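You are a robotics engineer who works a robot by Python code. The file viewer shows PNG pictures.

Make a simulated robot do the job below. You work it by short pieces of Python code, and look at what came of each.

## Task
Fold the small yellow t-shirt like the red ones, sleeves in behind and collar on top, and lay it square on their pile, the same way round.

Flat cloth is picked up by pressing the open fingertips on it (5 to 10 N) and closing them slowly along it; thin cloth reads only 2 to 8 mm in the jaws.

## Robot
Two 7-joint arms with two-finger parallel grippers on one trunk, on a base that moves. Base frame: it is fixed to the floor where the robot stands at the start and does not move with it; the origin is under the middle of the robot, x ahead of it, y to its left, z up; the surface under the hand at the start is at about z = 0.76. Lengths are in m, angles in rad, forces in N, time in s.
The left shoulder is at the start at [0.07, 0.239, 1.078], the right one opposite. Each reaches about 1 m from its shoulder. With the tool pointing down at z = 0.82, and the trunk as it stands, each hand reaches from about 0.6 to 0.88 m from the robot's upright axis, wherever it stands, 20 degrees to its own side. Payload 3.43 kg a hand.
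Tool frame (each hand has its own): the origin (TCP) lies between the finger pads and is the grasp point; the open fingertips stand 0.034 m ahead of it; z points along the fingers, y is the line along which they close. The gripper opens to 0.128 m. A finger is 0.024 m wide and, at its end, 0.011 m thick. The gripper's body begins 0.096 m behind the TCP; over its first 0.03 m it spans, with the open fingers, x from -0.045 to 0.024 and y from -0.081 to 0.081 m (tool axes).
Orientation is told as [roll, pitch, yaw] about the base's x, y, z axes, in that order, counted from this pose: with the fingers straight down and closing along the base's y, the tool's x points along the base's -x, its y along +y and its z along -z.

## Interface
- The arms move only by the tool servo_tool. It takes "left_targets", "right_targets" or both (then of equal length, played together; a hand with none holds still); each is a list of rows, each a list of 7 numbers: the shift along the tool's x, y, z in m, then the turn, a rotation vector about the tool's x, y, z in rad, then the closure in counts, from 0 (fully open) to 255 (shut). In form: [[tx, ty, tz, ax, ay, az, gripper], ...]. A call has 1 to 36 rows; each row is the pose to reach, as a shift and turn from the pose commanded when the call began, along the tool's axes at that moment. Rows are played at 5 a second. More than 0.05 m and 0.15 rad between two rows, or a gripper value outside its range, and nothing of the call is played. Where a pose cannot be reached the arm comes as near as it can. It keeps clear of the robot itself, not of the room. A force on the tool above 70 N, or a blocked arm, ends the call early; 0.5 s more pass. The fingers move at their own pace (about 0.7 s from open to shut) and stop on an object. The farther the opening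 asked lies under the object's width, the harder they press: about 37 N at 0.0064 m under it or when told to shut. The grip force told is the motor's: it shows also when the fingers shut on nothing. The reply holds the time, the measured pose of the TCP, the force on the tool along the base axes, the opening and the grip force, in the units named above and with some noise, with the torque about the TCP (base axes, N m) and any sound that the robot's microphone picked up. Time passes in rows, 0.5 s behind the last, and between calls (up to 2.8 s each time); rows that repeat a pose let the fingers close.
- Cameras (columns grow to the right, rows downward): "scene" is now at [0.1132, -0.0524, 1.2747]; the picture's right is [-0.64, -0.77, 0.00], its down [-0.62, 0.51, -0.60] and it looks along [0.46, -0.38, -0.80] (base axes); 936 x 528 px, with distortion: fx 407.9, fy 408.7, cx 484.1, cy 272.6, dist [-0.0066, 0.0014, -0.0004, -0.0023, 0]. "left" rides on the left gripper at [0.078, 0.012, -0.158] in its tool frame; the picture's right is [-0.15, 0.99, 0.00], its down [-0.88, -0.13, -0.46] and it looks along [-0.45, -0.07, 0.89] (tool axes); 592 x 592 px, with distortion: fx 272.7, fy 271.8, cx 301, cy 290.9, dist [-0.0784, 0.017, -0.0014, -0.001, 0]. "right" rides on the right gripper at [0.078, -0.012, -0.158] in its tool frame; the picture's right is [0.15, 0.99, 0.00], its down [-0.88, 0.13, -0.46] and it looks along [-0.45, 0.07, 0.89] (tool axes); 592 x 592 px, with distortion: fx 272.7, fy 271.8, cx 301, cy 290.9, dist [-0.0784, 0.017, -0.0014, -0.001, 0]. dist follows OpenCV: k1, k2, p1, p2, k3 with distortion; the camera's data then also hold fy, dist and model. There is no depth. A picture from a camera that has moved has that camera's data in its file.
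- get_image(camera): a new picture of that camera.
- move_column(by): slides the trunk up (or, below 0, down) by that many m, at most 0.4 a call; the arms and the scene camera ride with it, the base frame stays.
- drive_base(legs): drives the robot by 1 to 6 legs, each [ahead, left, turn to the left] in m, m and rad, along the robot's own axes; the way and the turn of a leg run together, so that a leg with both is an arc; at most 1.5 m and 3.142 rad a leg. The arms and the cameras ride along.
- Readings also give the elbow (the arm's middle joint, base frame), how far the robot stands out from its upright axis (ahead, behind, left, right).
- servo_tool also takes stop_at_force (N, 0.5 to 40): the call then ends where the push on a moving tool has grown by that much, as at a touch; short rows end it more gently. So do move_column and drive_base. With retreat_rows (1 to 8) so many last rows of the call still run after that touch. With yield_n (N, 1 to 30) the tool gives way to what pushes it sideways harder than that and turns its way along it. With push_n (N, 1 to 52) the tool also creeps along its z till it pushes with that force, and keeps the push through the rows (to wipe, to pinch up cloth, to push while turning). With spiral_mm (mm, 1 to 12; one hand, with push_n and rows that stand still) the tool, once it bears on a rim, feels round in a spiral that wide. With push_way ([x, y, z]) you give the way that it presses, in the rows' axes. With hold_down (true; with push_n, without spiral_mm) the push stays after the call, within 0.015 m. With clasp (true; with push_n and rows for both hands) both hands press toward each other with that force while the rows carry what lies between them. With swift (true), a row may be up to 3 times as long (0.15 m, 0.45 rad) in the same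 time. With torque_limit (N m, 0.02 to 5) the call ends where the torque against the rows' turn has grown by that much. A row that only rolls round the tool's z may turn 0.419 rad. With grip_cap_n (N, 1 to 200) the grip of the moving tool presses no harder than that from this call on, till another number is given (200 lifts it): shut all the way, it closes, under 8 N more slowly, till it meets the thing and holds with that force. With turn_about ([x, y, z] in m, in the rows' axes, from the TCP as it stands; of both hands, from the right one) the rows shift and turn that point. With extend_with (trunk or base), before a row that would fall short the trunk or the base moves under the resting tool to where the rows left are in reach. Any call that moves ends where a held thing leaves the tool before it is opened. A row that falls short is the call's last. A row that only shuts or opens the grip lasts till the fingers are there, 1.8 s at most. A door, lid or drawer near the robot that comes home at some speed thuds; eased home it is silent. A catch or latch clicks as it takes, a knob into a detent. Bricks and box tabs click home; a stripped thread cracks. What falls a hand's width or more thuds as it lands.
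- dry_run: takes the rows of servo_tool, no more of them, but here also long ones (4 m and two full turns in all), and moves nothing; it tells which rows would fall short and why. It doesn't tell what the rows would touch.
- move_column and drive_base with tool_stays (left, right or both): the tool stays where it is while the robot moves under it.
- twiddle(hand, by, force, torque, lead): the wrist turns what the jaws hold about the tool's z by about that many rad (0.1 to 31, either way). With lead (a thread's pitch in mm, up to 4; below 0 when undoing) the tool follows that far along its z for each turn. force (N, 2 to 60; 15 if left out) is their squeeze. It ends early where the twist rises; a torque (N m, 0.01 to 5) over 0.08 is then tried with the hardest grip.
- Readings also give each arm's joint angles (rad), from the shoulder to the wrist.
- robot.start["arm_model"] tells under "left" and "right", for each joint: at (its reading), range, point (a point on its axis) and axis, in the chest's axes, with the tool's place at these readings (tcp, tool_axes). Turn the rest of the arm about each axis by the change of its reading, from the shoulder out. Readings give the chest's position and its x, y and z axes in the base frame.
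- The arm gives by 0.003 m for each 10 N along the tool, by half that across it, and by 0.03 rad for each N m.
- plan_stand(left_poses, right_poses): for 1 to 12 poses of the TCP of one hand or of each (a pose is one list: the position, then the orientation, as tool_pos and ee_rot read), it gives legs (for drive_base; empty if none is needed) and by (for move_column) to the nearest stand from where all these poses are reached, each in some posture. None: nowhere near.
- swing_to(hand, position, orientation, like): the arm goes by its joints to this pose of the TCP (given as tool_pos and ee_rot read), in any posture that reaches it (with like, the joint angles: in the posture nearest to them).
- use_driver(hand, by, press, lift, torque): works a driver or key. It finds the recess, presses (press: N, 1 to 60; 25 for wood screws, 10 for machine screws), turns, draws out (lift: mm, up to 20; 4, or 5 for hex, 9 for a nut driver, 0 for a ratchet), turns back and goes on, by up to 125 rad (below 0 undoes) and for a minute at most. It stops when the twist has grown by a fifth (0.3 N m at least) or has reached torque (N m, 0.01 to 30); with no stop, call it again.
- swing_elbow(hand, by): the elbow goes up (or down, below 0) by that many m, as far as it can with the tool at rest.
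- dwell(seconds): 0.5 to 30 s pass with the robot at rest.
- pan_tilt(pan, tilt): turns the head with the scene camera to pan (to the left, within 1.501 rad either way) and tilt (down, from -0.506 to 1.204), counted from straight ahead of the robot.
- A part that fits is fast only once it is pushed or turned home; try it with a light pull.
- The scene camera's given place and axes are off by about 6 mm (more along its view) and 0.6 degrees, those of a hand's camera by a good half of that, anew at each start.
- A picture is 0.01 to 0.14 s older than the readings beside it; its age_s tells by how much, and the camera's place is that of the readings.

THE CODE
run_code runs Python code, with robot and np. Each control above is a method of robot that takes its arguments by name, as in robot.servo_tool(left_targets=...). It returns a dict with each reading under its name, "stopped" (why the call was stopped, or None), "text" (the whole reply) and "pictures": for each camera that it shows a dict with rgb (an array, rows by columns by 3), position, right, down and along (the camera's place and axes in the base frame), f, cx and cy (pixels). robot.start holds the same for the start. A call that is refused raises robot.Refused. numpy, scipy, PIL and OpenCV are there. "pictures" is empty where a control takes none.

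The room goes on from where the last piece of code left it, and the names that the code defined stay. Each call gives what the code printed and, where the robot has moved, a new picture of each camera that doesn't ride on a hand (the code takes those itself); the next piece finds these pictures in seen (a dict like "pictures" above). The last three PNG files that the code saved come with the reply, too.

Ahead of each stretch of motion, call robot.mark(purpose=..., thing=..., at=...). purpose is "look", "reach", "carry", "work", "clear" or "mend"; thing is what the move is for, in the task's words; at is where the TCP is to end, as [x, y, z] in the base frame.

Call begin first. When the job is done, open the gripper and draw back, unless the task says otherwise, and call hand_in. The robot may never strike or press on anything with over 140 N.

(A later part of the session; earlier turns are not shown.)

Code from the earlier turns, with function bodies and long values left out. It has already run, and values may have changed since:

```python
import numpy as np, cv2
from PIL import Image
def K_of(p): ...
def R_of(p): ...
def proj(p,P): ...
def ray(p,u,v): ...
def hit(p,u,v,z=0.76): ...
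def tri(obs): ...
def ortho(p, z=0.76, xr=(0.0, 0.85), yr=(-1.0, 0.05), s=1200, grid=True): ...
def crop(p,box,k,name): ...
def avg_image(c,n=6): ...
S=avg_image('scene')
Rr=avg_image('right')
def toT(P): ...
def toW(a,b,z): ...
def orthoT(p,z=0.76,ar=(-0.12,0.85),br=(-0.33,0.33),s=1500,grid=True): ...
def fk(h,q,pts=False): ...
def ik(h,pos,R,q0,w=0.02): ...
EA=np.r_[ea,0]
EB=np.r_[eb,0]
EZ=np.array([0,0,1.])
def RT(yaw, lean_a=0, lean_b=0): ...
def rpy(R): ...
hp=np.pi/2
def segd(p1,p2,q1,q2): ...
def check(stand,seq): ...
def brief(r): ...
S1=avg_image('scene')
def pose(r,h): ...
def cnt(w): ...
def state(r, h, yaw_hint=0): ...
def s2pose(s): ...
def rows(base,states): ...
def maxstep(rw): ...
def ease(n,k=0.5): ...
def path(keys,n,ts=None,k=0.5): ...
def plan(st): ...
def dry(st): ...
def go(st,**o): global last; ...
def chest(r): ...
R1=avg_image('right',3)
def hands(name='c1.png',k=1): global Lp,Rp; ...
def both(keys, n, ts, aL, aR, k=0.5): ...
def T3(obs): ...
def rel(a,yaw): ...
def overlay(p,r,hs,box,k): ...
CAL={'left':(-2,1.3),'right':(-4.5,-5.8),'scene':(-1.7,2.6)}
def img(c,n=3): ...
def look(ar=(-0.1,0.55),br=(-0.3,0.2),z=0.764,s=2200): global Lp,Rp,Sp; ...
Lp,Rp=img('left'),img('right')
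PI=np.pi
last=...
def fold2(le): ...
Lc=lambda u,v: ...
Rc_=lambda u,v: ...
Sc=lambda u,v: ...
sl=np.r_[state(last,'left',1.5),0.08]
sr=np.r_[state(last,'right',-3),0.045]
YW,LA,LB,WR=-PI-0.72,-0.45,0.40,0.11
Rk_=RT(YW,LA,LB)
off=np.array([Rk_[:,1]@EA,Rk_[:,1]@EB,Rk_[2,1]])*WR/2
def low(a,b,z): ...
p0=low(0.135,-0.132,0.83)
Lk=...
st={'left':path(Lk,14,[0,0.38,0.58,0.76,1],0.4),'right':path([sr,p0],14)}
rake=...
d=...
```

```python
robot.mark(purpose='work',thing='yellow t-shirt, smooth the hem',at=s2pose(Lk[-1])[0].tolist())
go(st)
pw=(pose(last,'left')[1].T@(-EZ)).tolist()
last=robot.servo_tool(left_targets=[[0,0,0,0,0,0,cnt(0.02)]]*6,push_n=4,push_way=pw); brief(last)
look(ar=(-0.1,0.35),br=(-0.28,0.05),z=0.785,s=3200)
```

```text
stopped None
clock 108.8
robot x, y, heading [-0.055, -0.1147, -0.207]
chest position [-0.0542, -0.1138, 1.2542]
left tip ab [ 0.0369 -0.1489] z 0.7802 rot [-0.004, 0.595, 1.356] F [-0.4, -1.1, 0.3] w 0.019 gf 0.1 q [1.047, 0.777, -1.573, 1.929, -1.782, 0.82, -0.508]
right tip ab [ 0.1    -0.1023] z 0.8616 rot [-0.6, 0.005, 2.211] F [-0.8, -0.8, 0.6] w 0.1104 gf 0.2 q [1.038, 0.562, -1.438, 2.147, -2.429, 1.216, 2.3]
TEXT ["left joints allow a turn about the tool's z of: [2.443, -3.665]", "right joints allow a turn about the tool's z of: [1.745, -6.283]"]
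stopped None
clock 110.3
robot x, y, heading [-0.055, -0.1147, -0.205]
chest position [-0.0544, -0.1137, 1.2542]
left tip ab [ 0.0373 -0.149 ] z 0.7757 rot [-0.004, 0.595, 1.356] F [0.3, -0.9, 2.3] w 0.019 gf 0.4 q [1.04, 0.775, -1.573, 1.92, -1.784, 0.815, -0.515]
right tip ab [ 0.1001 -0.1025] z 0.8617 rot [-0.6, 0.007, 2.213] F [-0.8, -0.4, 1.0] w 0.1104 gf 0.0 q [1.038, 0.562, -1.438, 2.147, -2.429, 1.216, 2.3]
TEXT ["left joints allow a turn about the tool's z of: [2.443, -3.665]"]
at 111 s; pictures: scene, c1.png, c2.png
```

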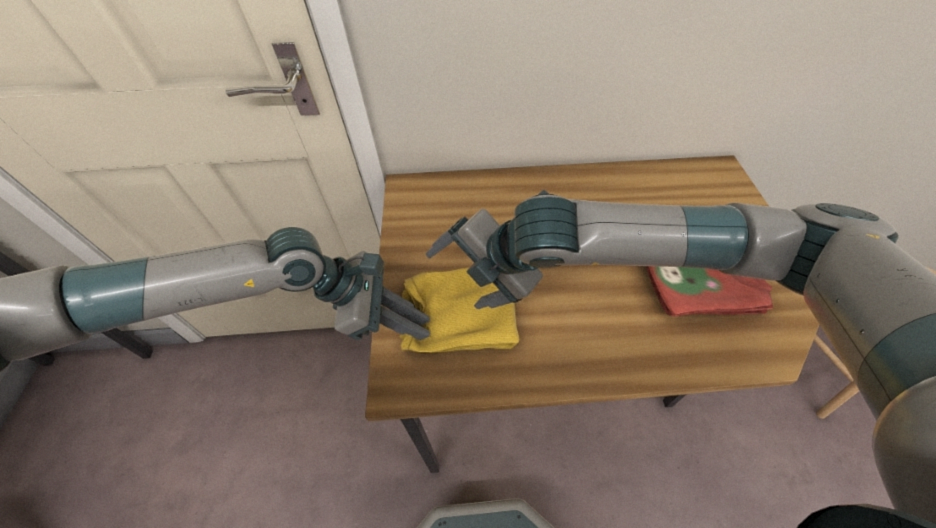

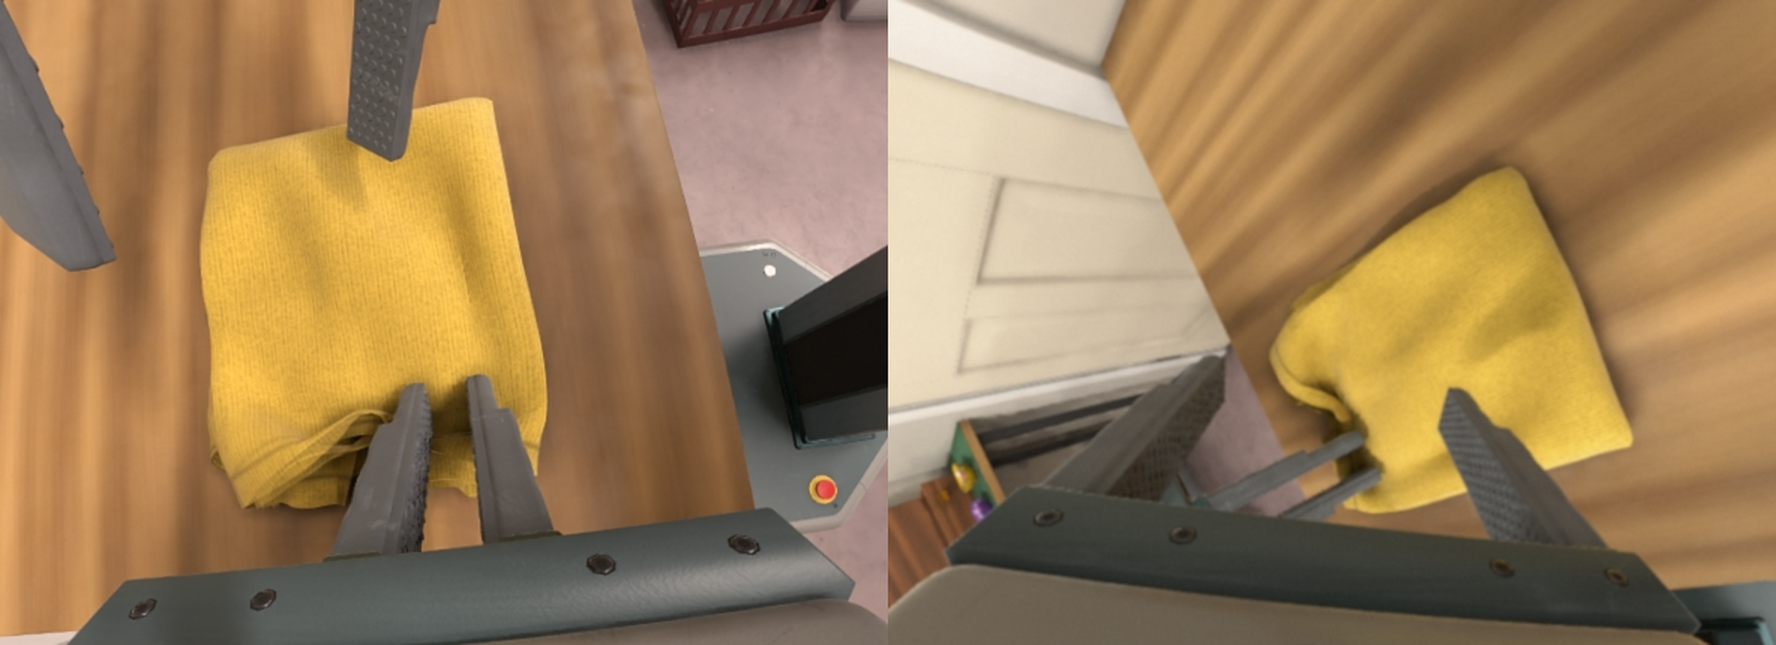

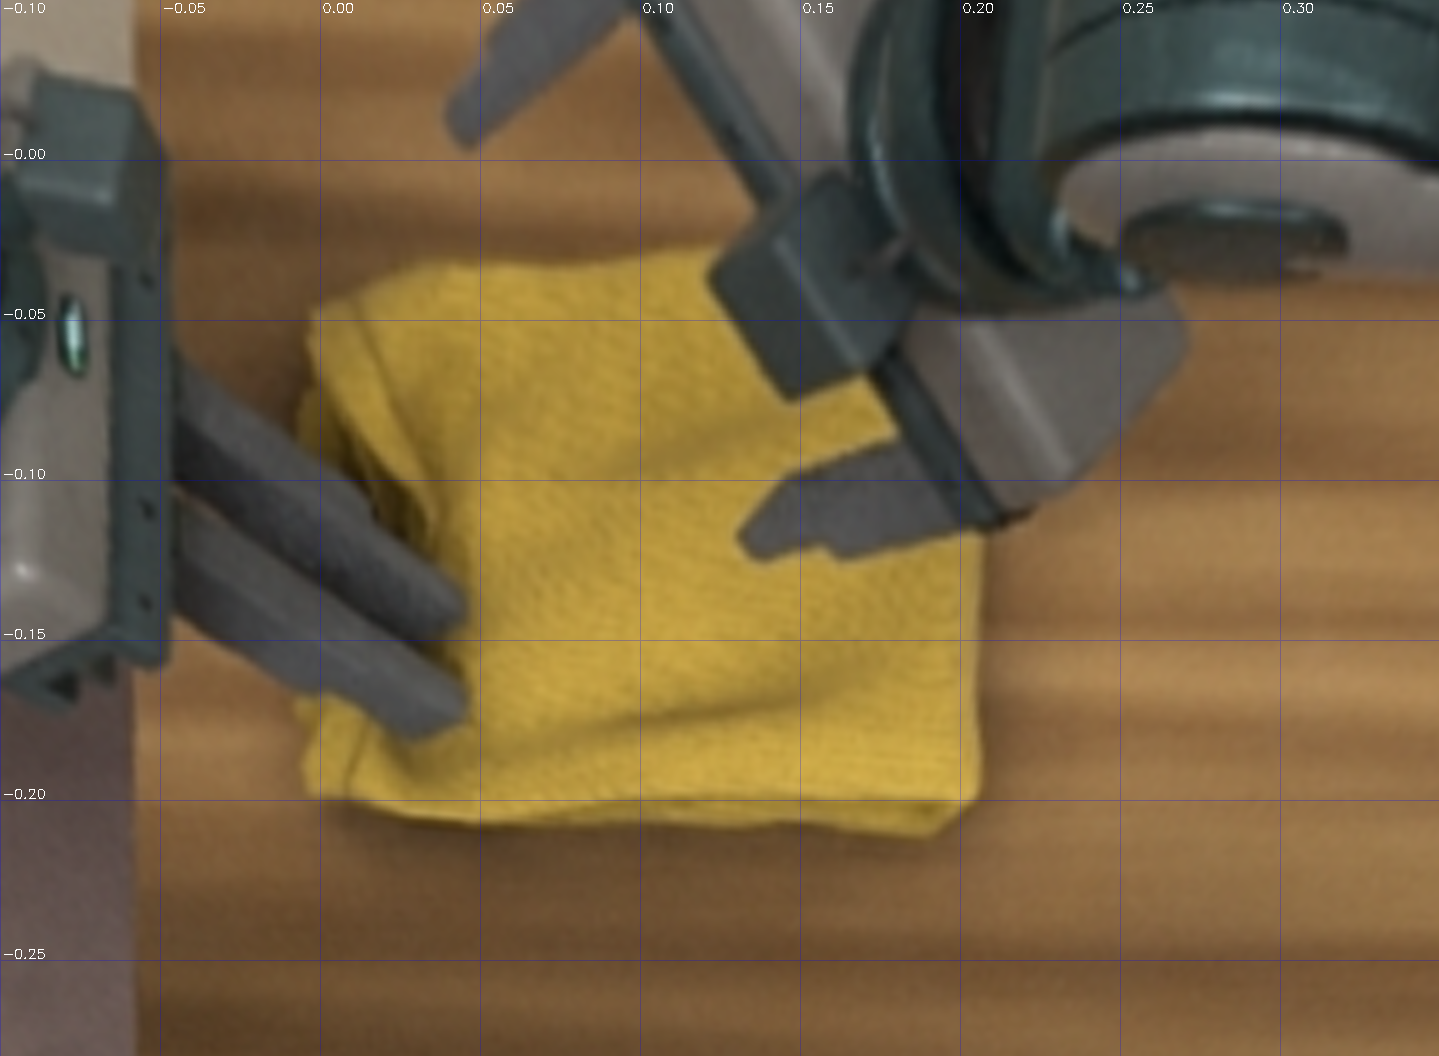

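```python
sl=np.r_[state(last,'left',1.5),0.02]; sr=np.r_[state(last,'right',-3.8),0.11]
W4=0.038
gl=[-0.06,-0.135,0.90,hp,0.85,0,0.06]; gr=[0.204,-0.113,0.803,-PI,-0.07,0,W4]
st={'left':path([sl,[0.033,-0.149,0.80,hp,0.62,0,0.02],gl],11,[0,0.25,1]),'right':path([sr,[0.195,-0.112,0.835,-PI-0.1,-0.12,0.05,0.045],gr],11,[0,0.72,1])}
d=dry(st)
if 'every row' in d['text']:
    robot.mark(purpose='reach',thing='yellow t-shirt, cross fold',at=toW(0.204,-0.113,0.799).tolist())
    go(st); look(ar=(-0.1,0.35),br=(-0.28,0.05),z=0.778,s=3200)
    Image.fromarray(np.hstack([orthoT(Lp,0.776,(-0.03,0.30),(-0.25,0.05),2400),orthoT(Rp,0.776,(-0.03,0.30),(-0.25,0.05),2400)])).save('c3.png')
```

```text
{'left_targets': (np.float64(0.0219), np.float64(0.037), np.float64(0.037)), 'right_targets': (np.float64(0.0146), np.float64(0.125), np.float64(0.125))}
every row is in reach
stopped None
clock 114.0
robot x, y, heading [-0.055, -0.1147, -0.205]
chest position [-0.054, -0.1132, 1.2534]
left tip ab [-0.061 -0.135] z 0.8990 rot [-0.004, 0.854, 1.365] F [-0.1, -1.1, 0.0] w 0.0598 gf 0.0 q [1.023, 1.079, -1.344, 1.939, -1.19, 0.843, -1.04]
right tip ab [ 0.2031 -0.1128] z 0.8021 rot [-0.072, 0.0, 2.929] F [0.3, 0.4, 0.3] w 0.0374 gf 0.0 q [1.276, 0.541, -1.674, 1.868, -1.88, 1.335, 1.37]
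TEXT ["left joints allow a turn about the tool's z of: [1.92, -4.887]", "right joints allow a turn about the tool's z of: [1.745, -4.363]"]
at 114 s; pictures: scene, c1.png, c2.png, c3.png
```

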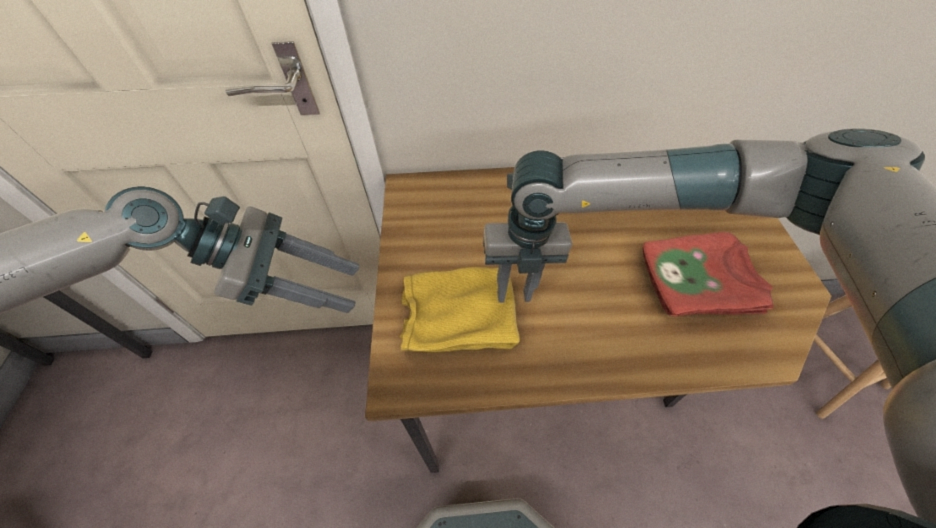

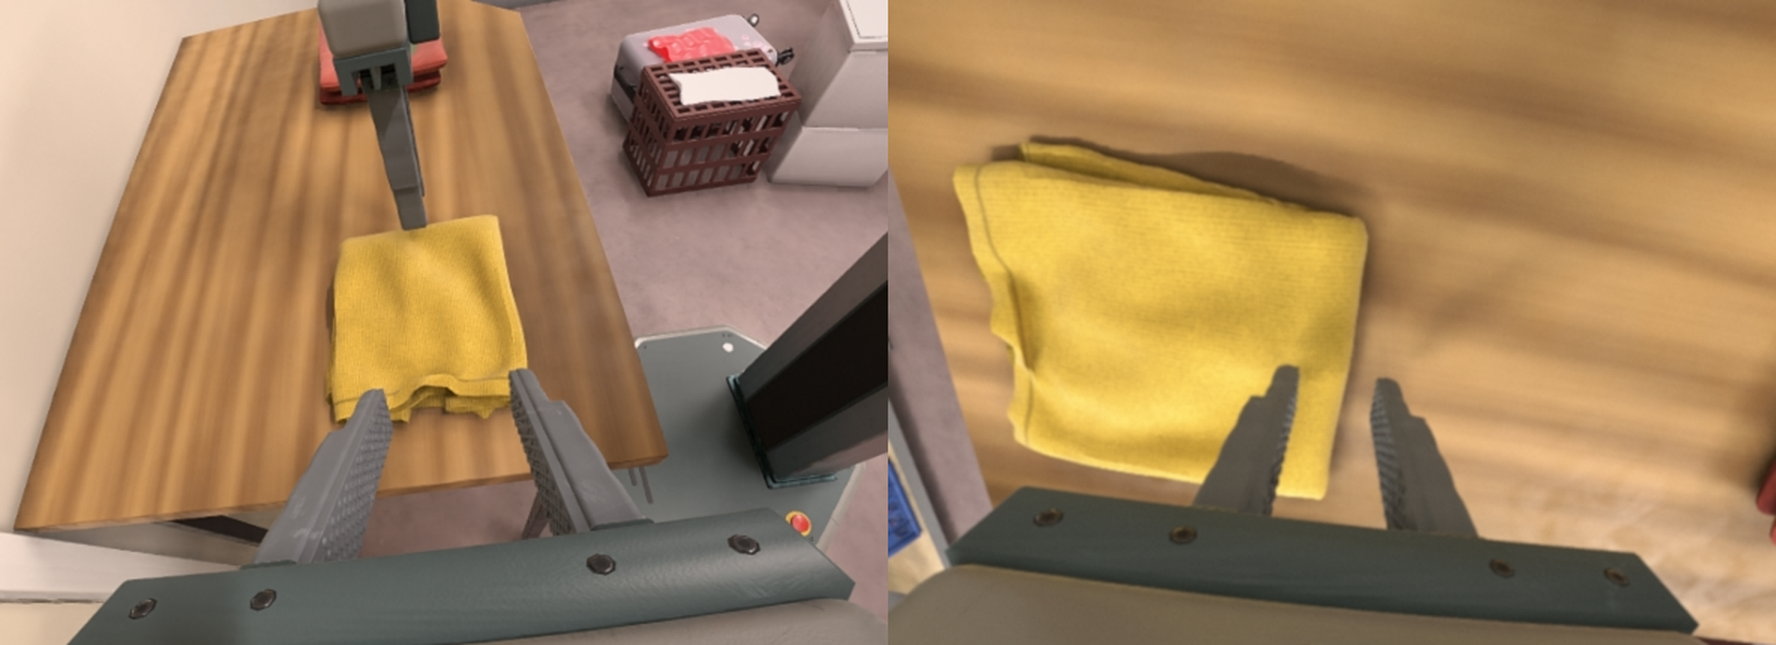

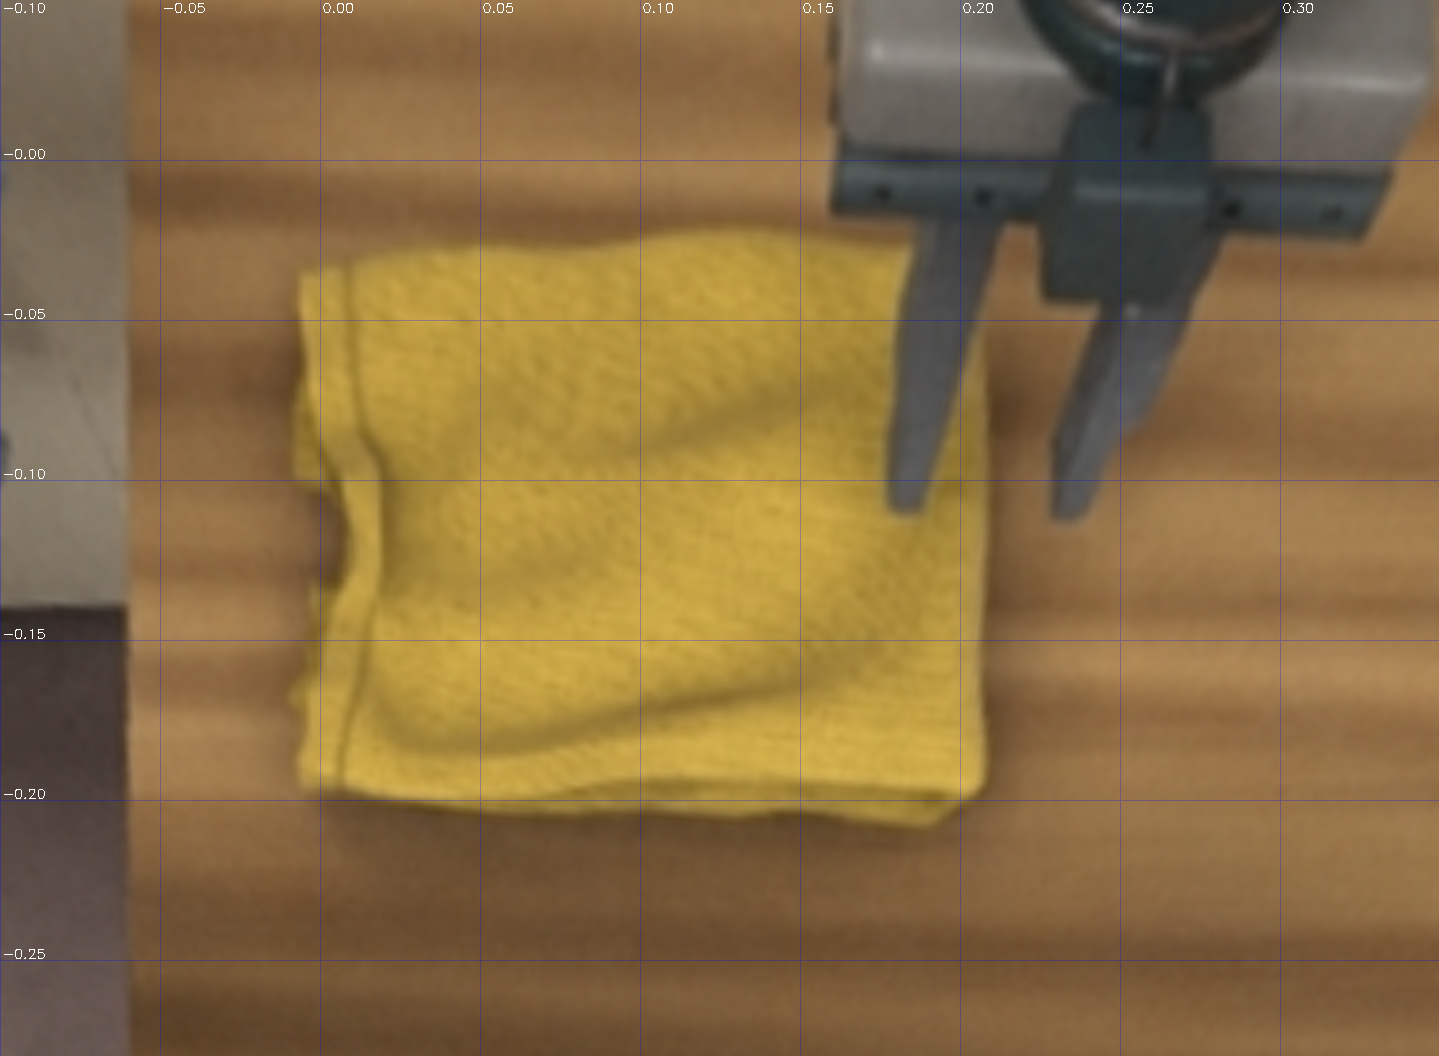

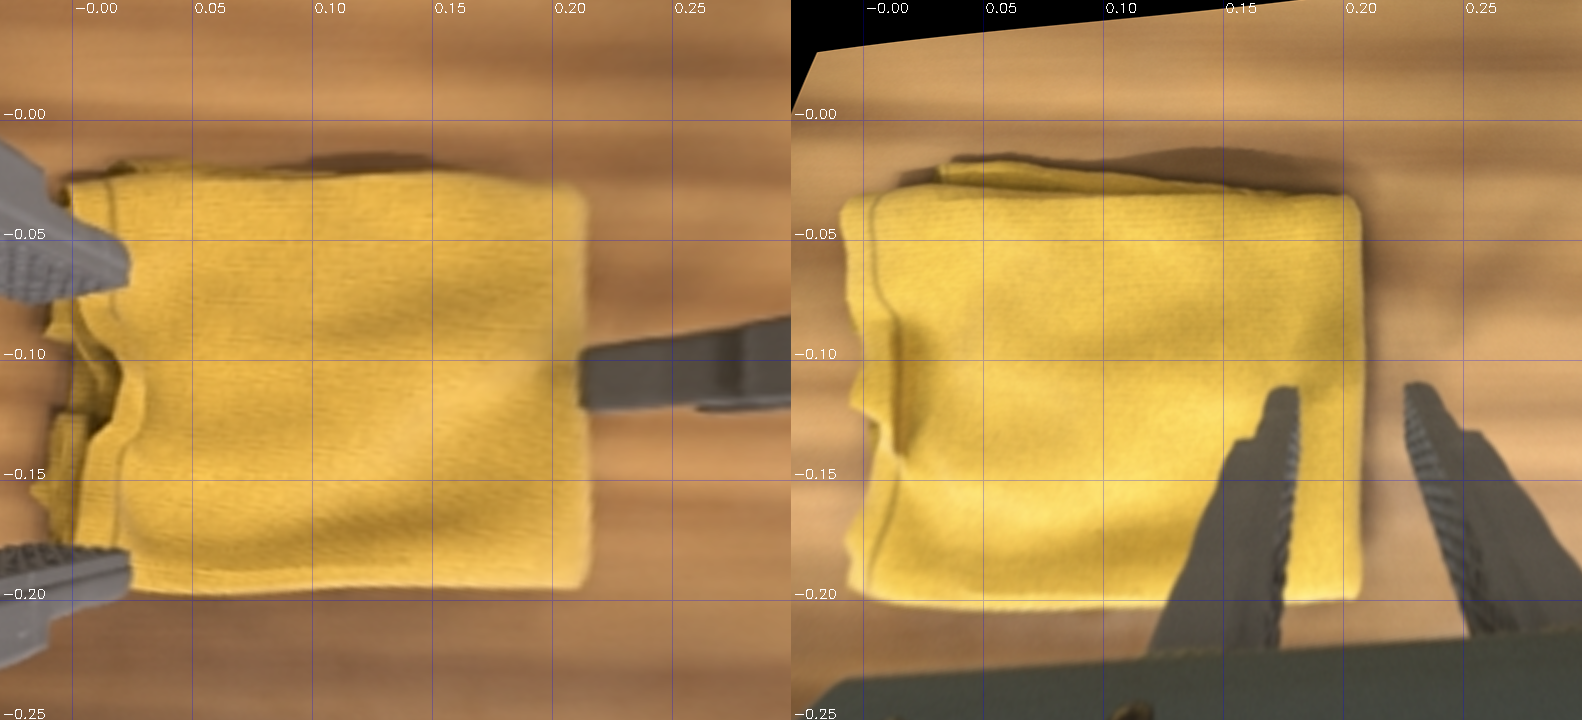

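```python
sr=np.r_[state(last,'right',-3),W4]
go({'right':path([sr,[0.2025,-0.114,0.777,-PI,-0.07,0,W4]],3)})
last=robot.servo_tool(right_targets=[[0,0,0,0,0,0,cnt(W4)]]*7,push_n=5); brief(last)
Lp,Rp,Sp=img('left'),img('right'),img('scene')
crop(Rp,(130,90,400,350),5,'c1.png'); crop(Sp,(390,245,555,365),9,'c2.png')
```

```text
stopped None
clock 115.5
robot x, y, heading [-0.055, -0.1147, -0.207]
chest position [-0.0541, -0.1131, 1.2534]
left tip ab [-0.0611 -0.135 ] z 0.8990 rot [-0.004, 0.854, 1.365] F [0.0, -0.9, 0.1] w 0.0598 gf 0.1 q [1.023, 1.079, -1.344, 1.939, -1.19, 0.843, -1.04]
right tip ab [ 0.2029 -0.1143] z 0.7772 rot [-0.07, -0.002, 2.937] F [0.2, 0.2, 0.7] w 0.0374 gf 0.0 q [1.239, 0.531, -1.688, 1.836, -1.915, 1.309, 1.353]
TEXT ["right joints allow a turn about the tool's z of: [1.745, -4.363]"]
stopped None
clock 117.2
robot x, y, heading [-0.055, -0.1147, -0.205]
chest position [-0.0542, -0.113, 1.2534]
left tip ab [-0.0612 -0.1351] z 0.8990 rot [-0.004, 0.854, 1.365] F [0.0, -1.3, 0.2] w 0.0598 gf 0.0 q [1.023, 1.079, -1.344, 1.939, -1.19, 0.843, -1.04]
right tip ab [ 0.2028 -0.1146] z 0.7700 rot [-0.07, -0.002, 2.937] F [-0.2, 0.6, 1.5] w 0.0374 gf 0.4 q [1.229, 0.529, -1.691, 1.827, -1.925, 1.3, 1.347]
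TEXT ["right joints allow a turn about the tool's z of: [1.745, -4.363]"]
at 117 s; pictures: scene, c1.png, c2.png
```

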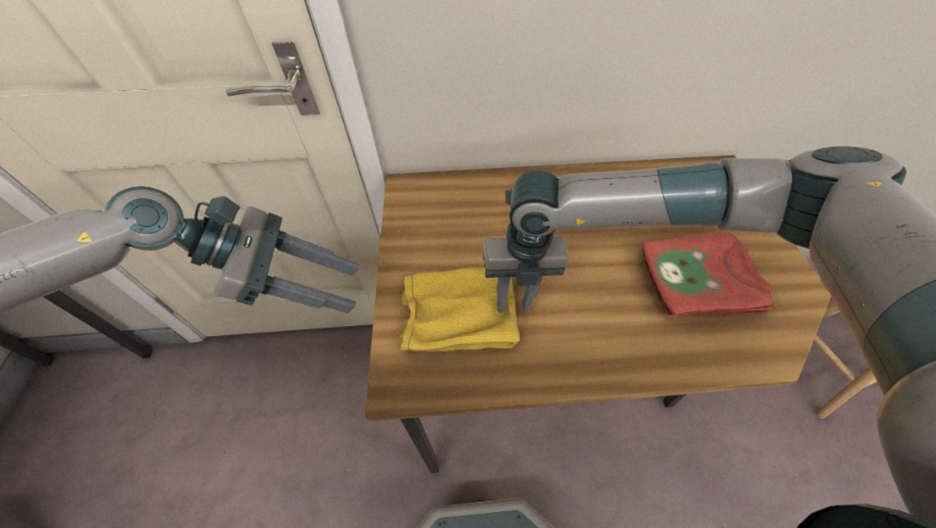

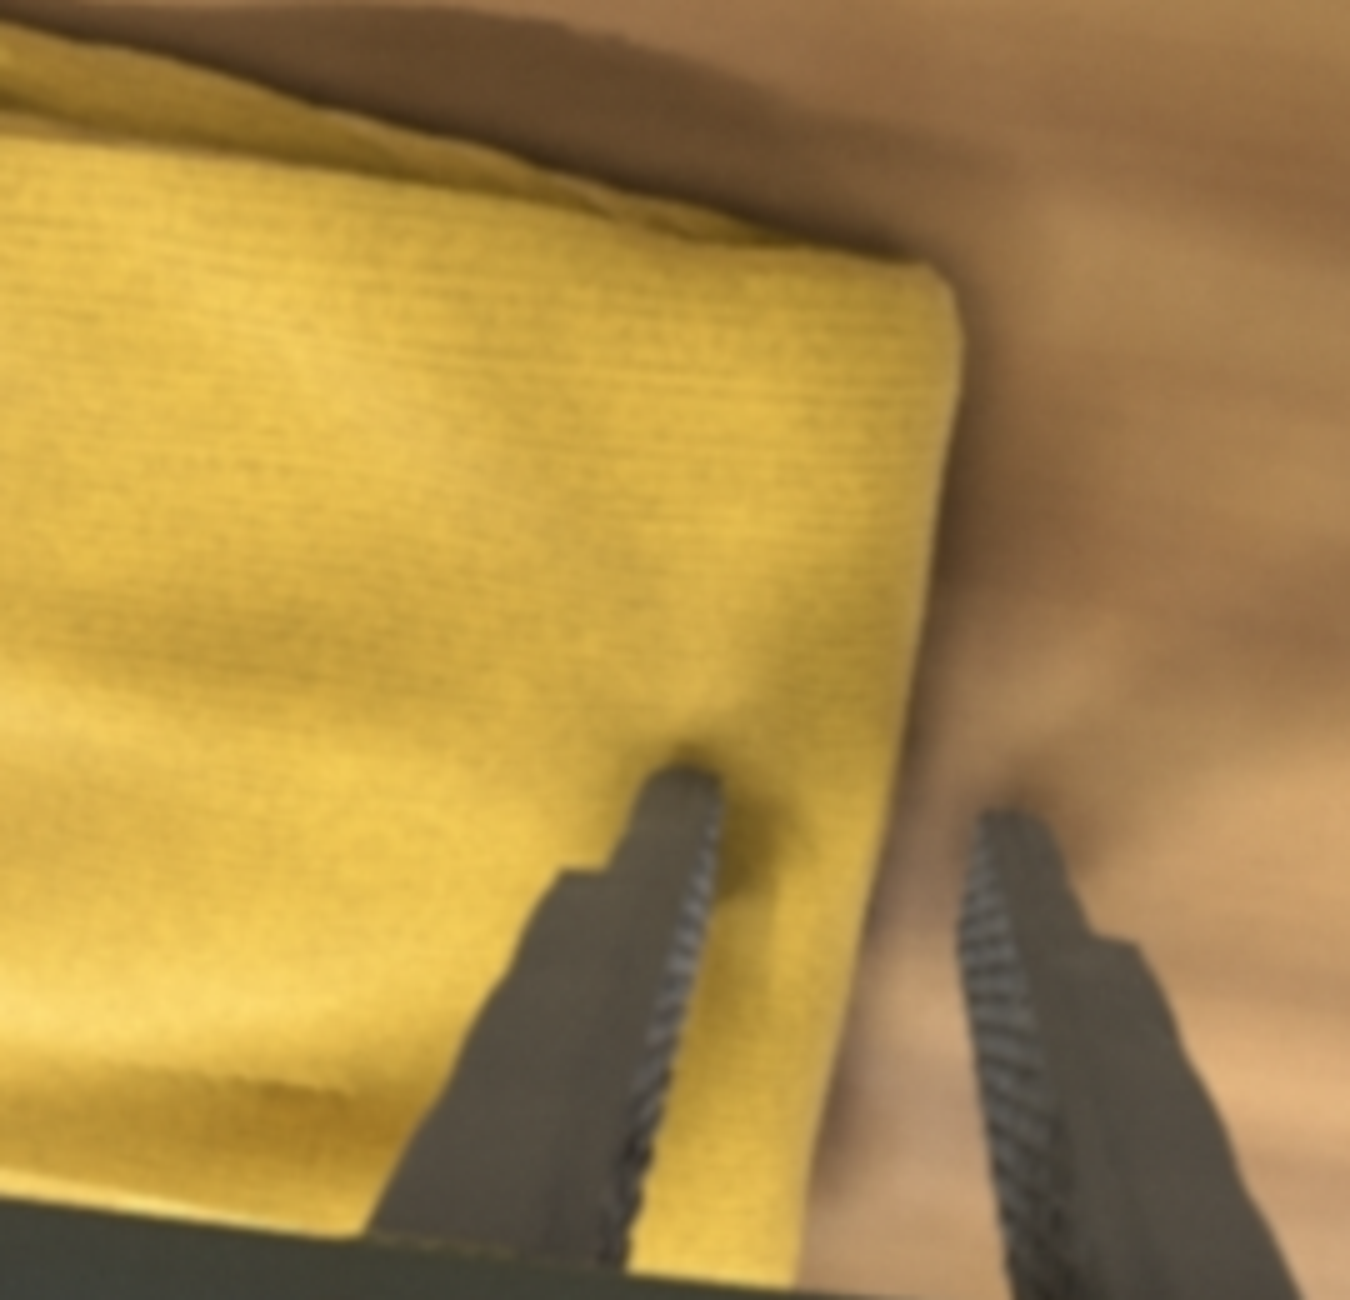

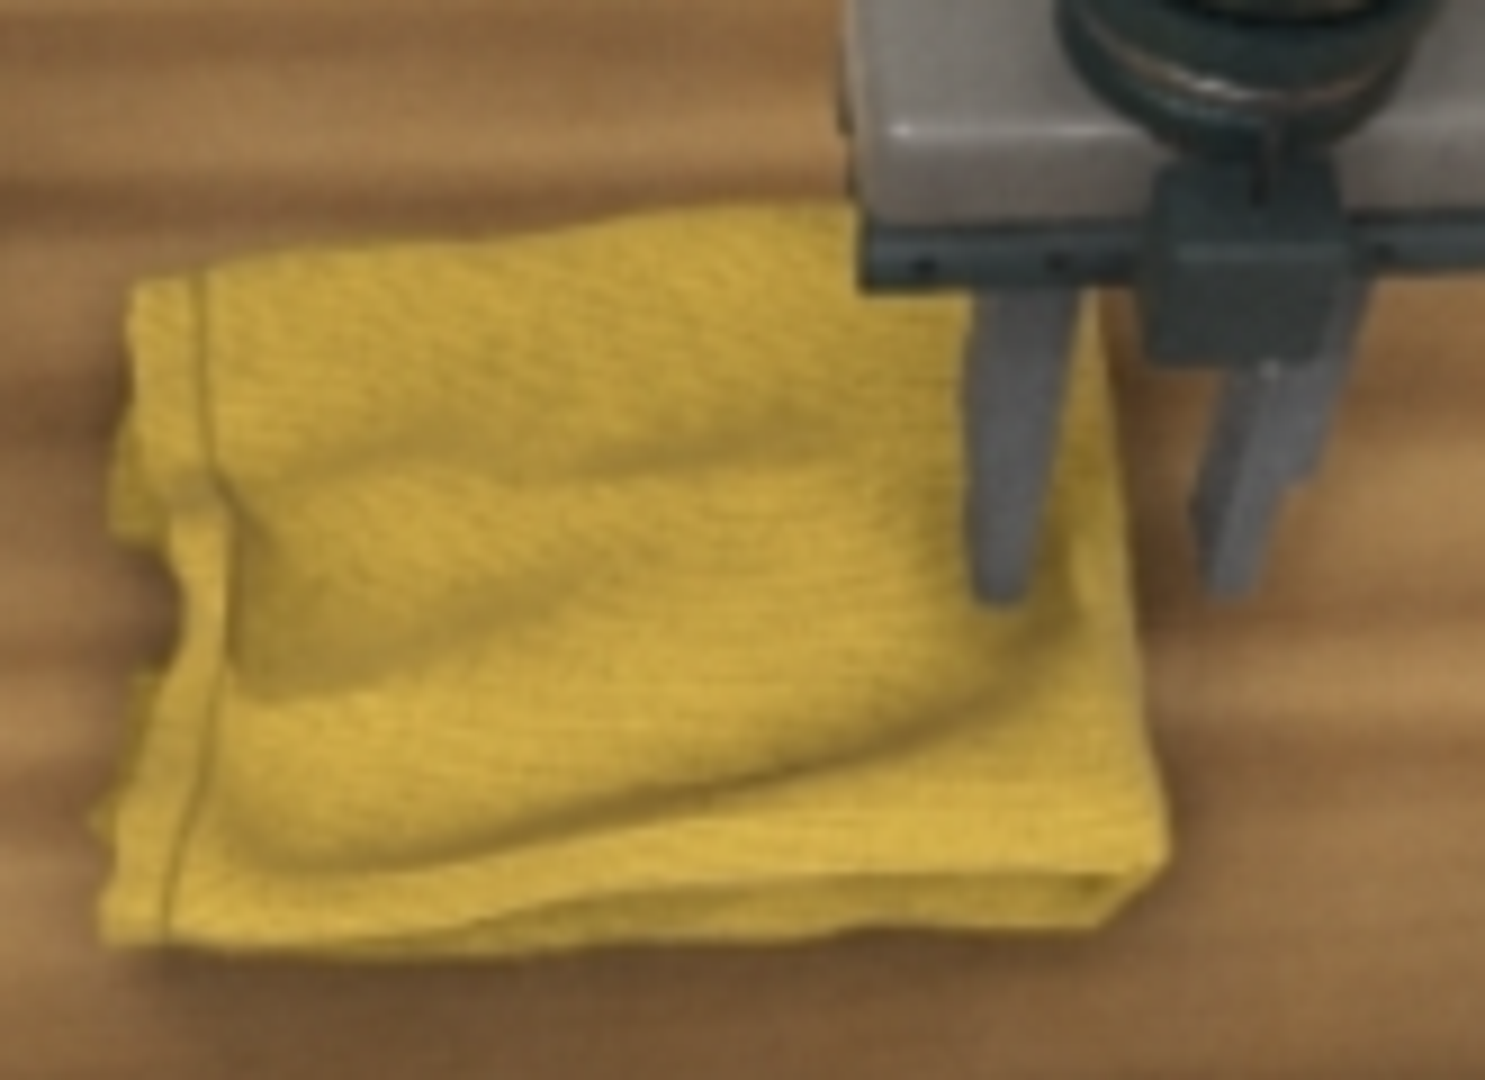

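```python
sr=np.r_[state(last,'right',-3),W4]
g=[0.2028,-0.1146,0.768,-PI,-0.19,0,W4]
sts=list(path([sr,g],3))+[g]*4+[[*g[:6],w] for w in np.linspace(W4,0,9)[1:]]+[[*g[:6],0]]*2
robot.mark(purpose='work',thing='yellow t-shirt, grip the cross fold',at=s2pose(g)[0].tolist())
go({'right':sts},push_n=5)
Lp,Rp,Sp=img('left'),img('right'),img('scene')
crop(Rp,(130,90,400,350),5,'c1.png'); crop(Sp,(390,245,555,365),9,'c2.png'); crop(Lp,(190,100,390,300),6,'c3.png')
```

```text
stopped None
clock 121.1
robot x, y, heading [-0.055, -0.1147, -0.205]
chest position [-0.0547, -0.1129, 1.2534]
left tip ab [-0.0611 -0.1352] z 0.8990 rot [-0.004, 0.854, 1.365] F [-0.2, -1.1, 0.2] w 0.0598 gf 0.1 q [1.023, 1.079, -1.344, 1.937, -1.189, 0.843, -1.04]
right tip ab [ 0.2016 -0.1149] z 0.7678 rot [-0.194, 0.004, 2.93] F [-0.6, 1.3, 6.2] w 0.0072 gf 20.0 q [1.185, 0.599, -1.651, 1.845, -1.916, 1.19, 1.288]
TEXT ["right joints allow a turn about the tool's z of: [2.269, -4.363]"]
at 121 s; pictures: scene, c1.png, c2.png, c3.png
```

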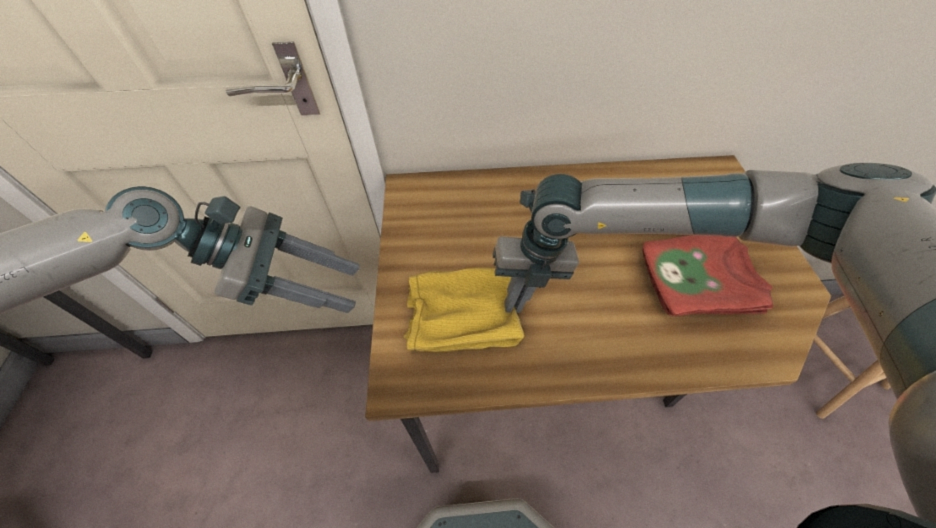

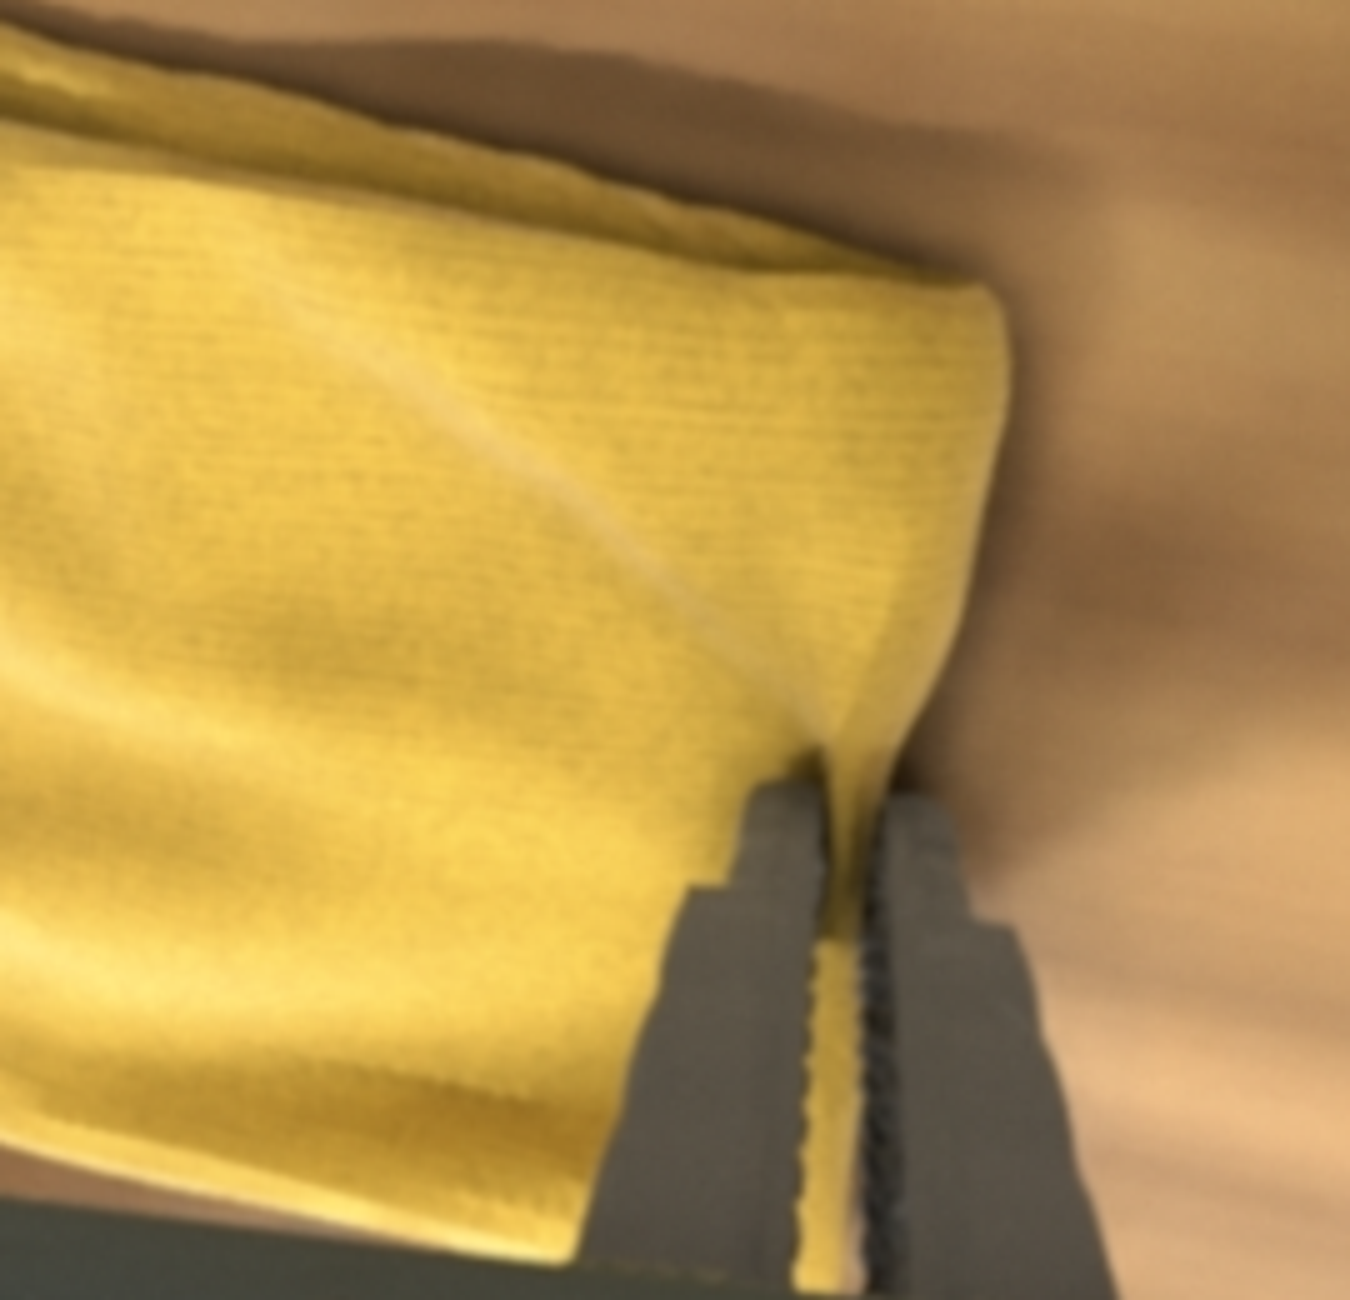

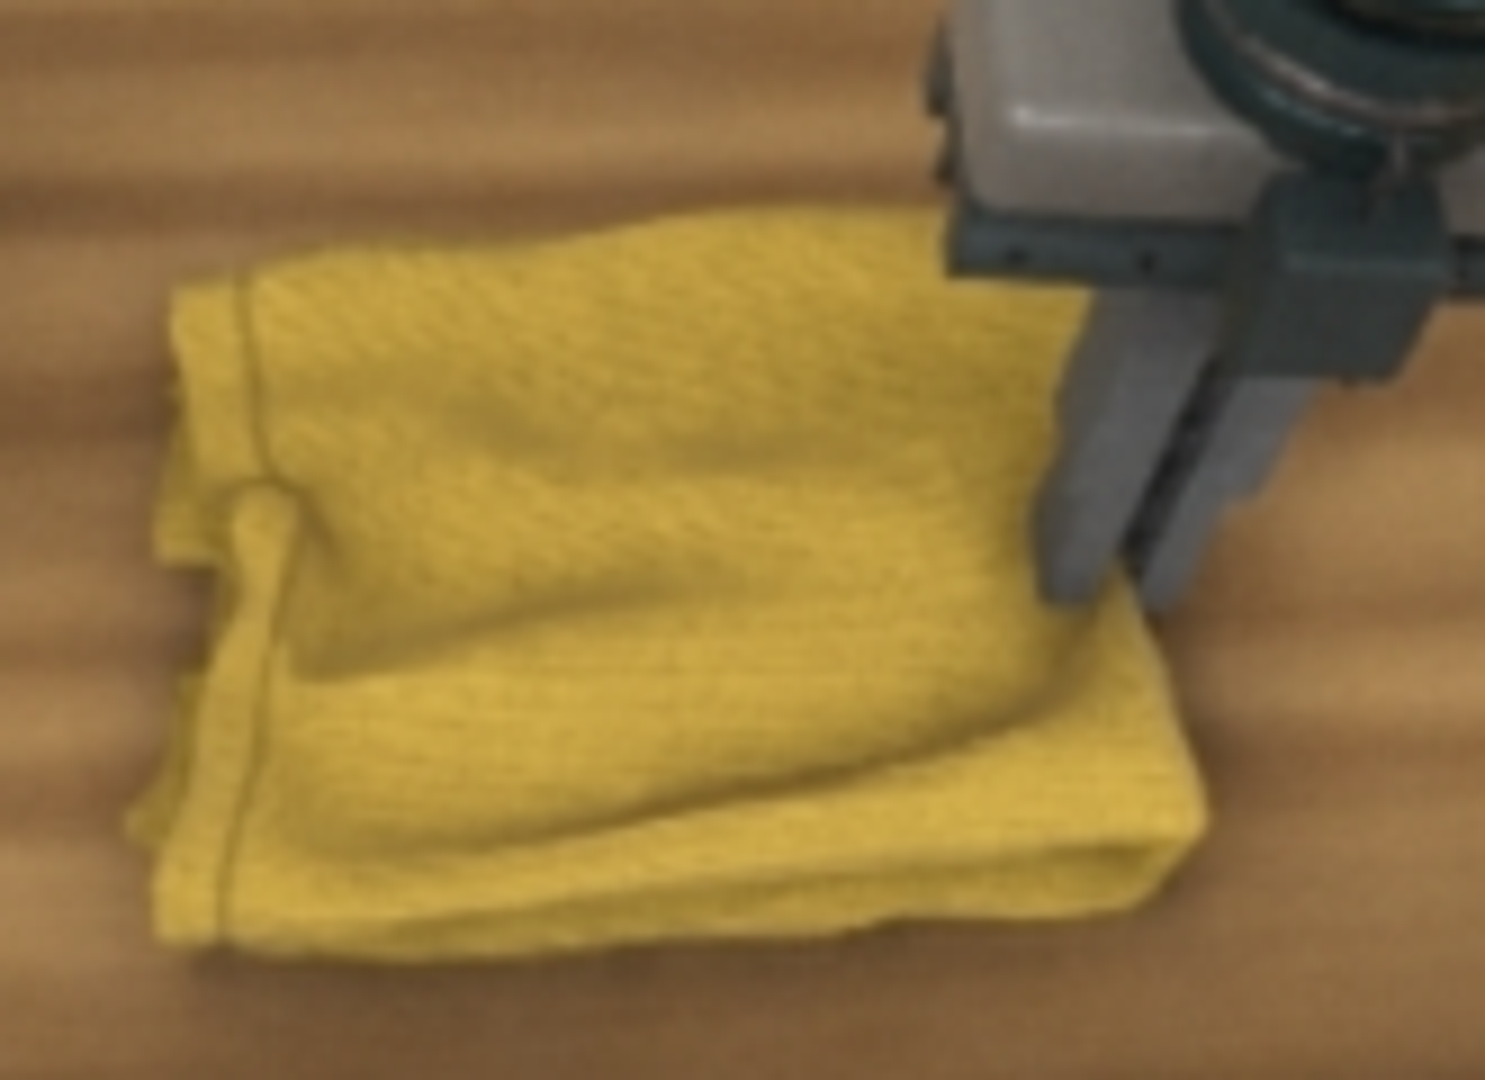

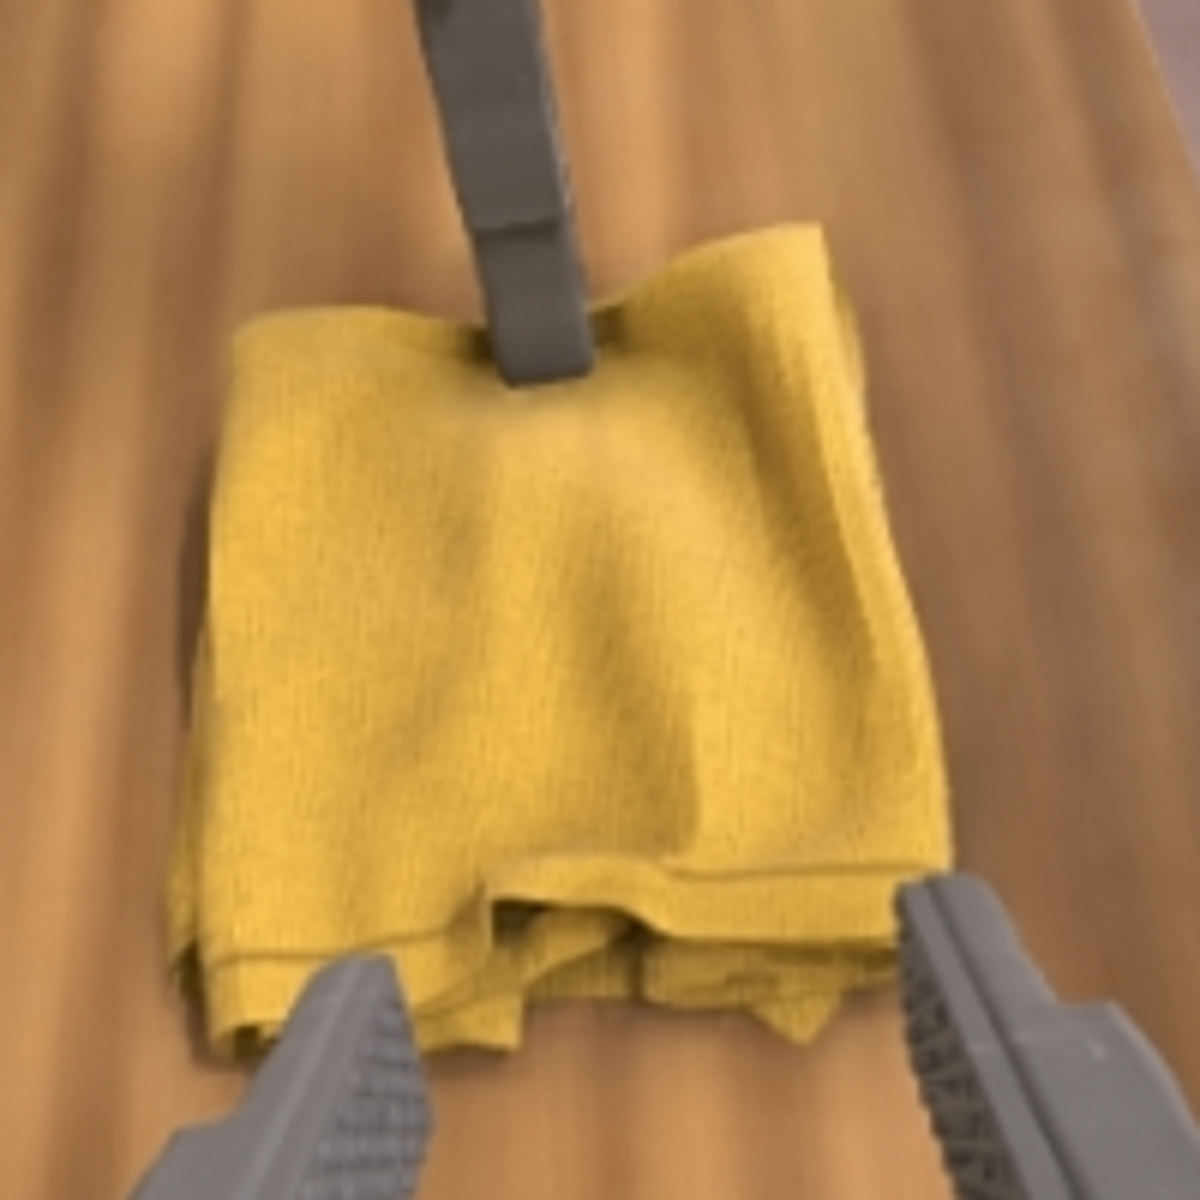

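```python
def cal(p,c):
    q=dict(p); q['cx']=p['cx']+CAL[c][0]; q['cy']=p['cy']+CAL[c][1]; return q
views=[cal(S,'scene'),cal(S1,'scene'),Sp,cal(Rr,'right'),cal(R1,'right')]
def pinkpts(p):
    im=p['rgb'].astype(int); out=[]
    for a,b in ((0.592,-0.036),(0.592,-0.108)):
        u,v=proj(p,toW(a,b,0.79))[0]; u0,v0=int(u),int(v); k=12
        sub=im[v0-k:v0+k+1,u0-k:u0+k+1]; w=np.clip(sub[...,2]-0.5*(np.percentile(sub[...,2],50)+sub[...,2].max()),0,None)
        yy,xx=np.mgrid[-k:k+1,-k:k+1]; out.append((p,u0+(w*xx).sum()/w.sum(),v0+(w*yy).sum()/w.sum()))
    return out
pp=[pinkpts(p) for p in views[:4]]
for i in (0,1): print(T3([q[i] for q in pp]))
Image.fromarray(np.hstack([orthoT(q,0.792,(0.45,0.75),(-0.21,0.06),2000) for q in (views[1],Sp,views[3])])).save('c1.png')
```

```text
(array([ 0.5829, -0.0471,  0.8046]), array([0.0015, 0.0042, 0.0038, 0.0073]))
(array([ 0.5862, -0.1152,  0.8015]), array([0.0006, 0.004 , 0.0038, 0.0077]))
at 121 s; pictures: c1.png
```

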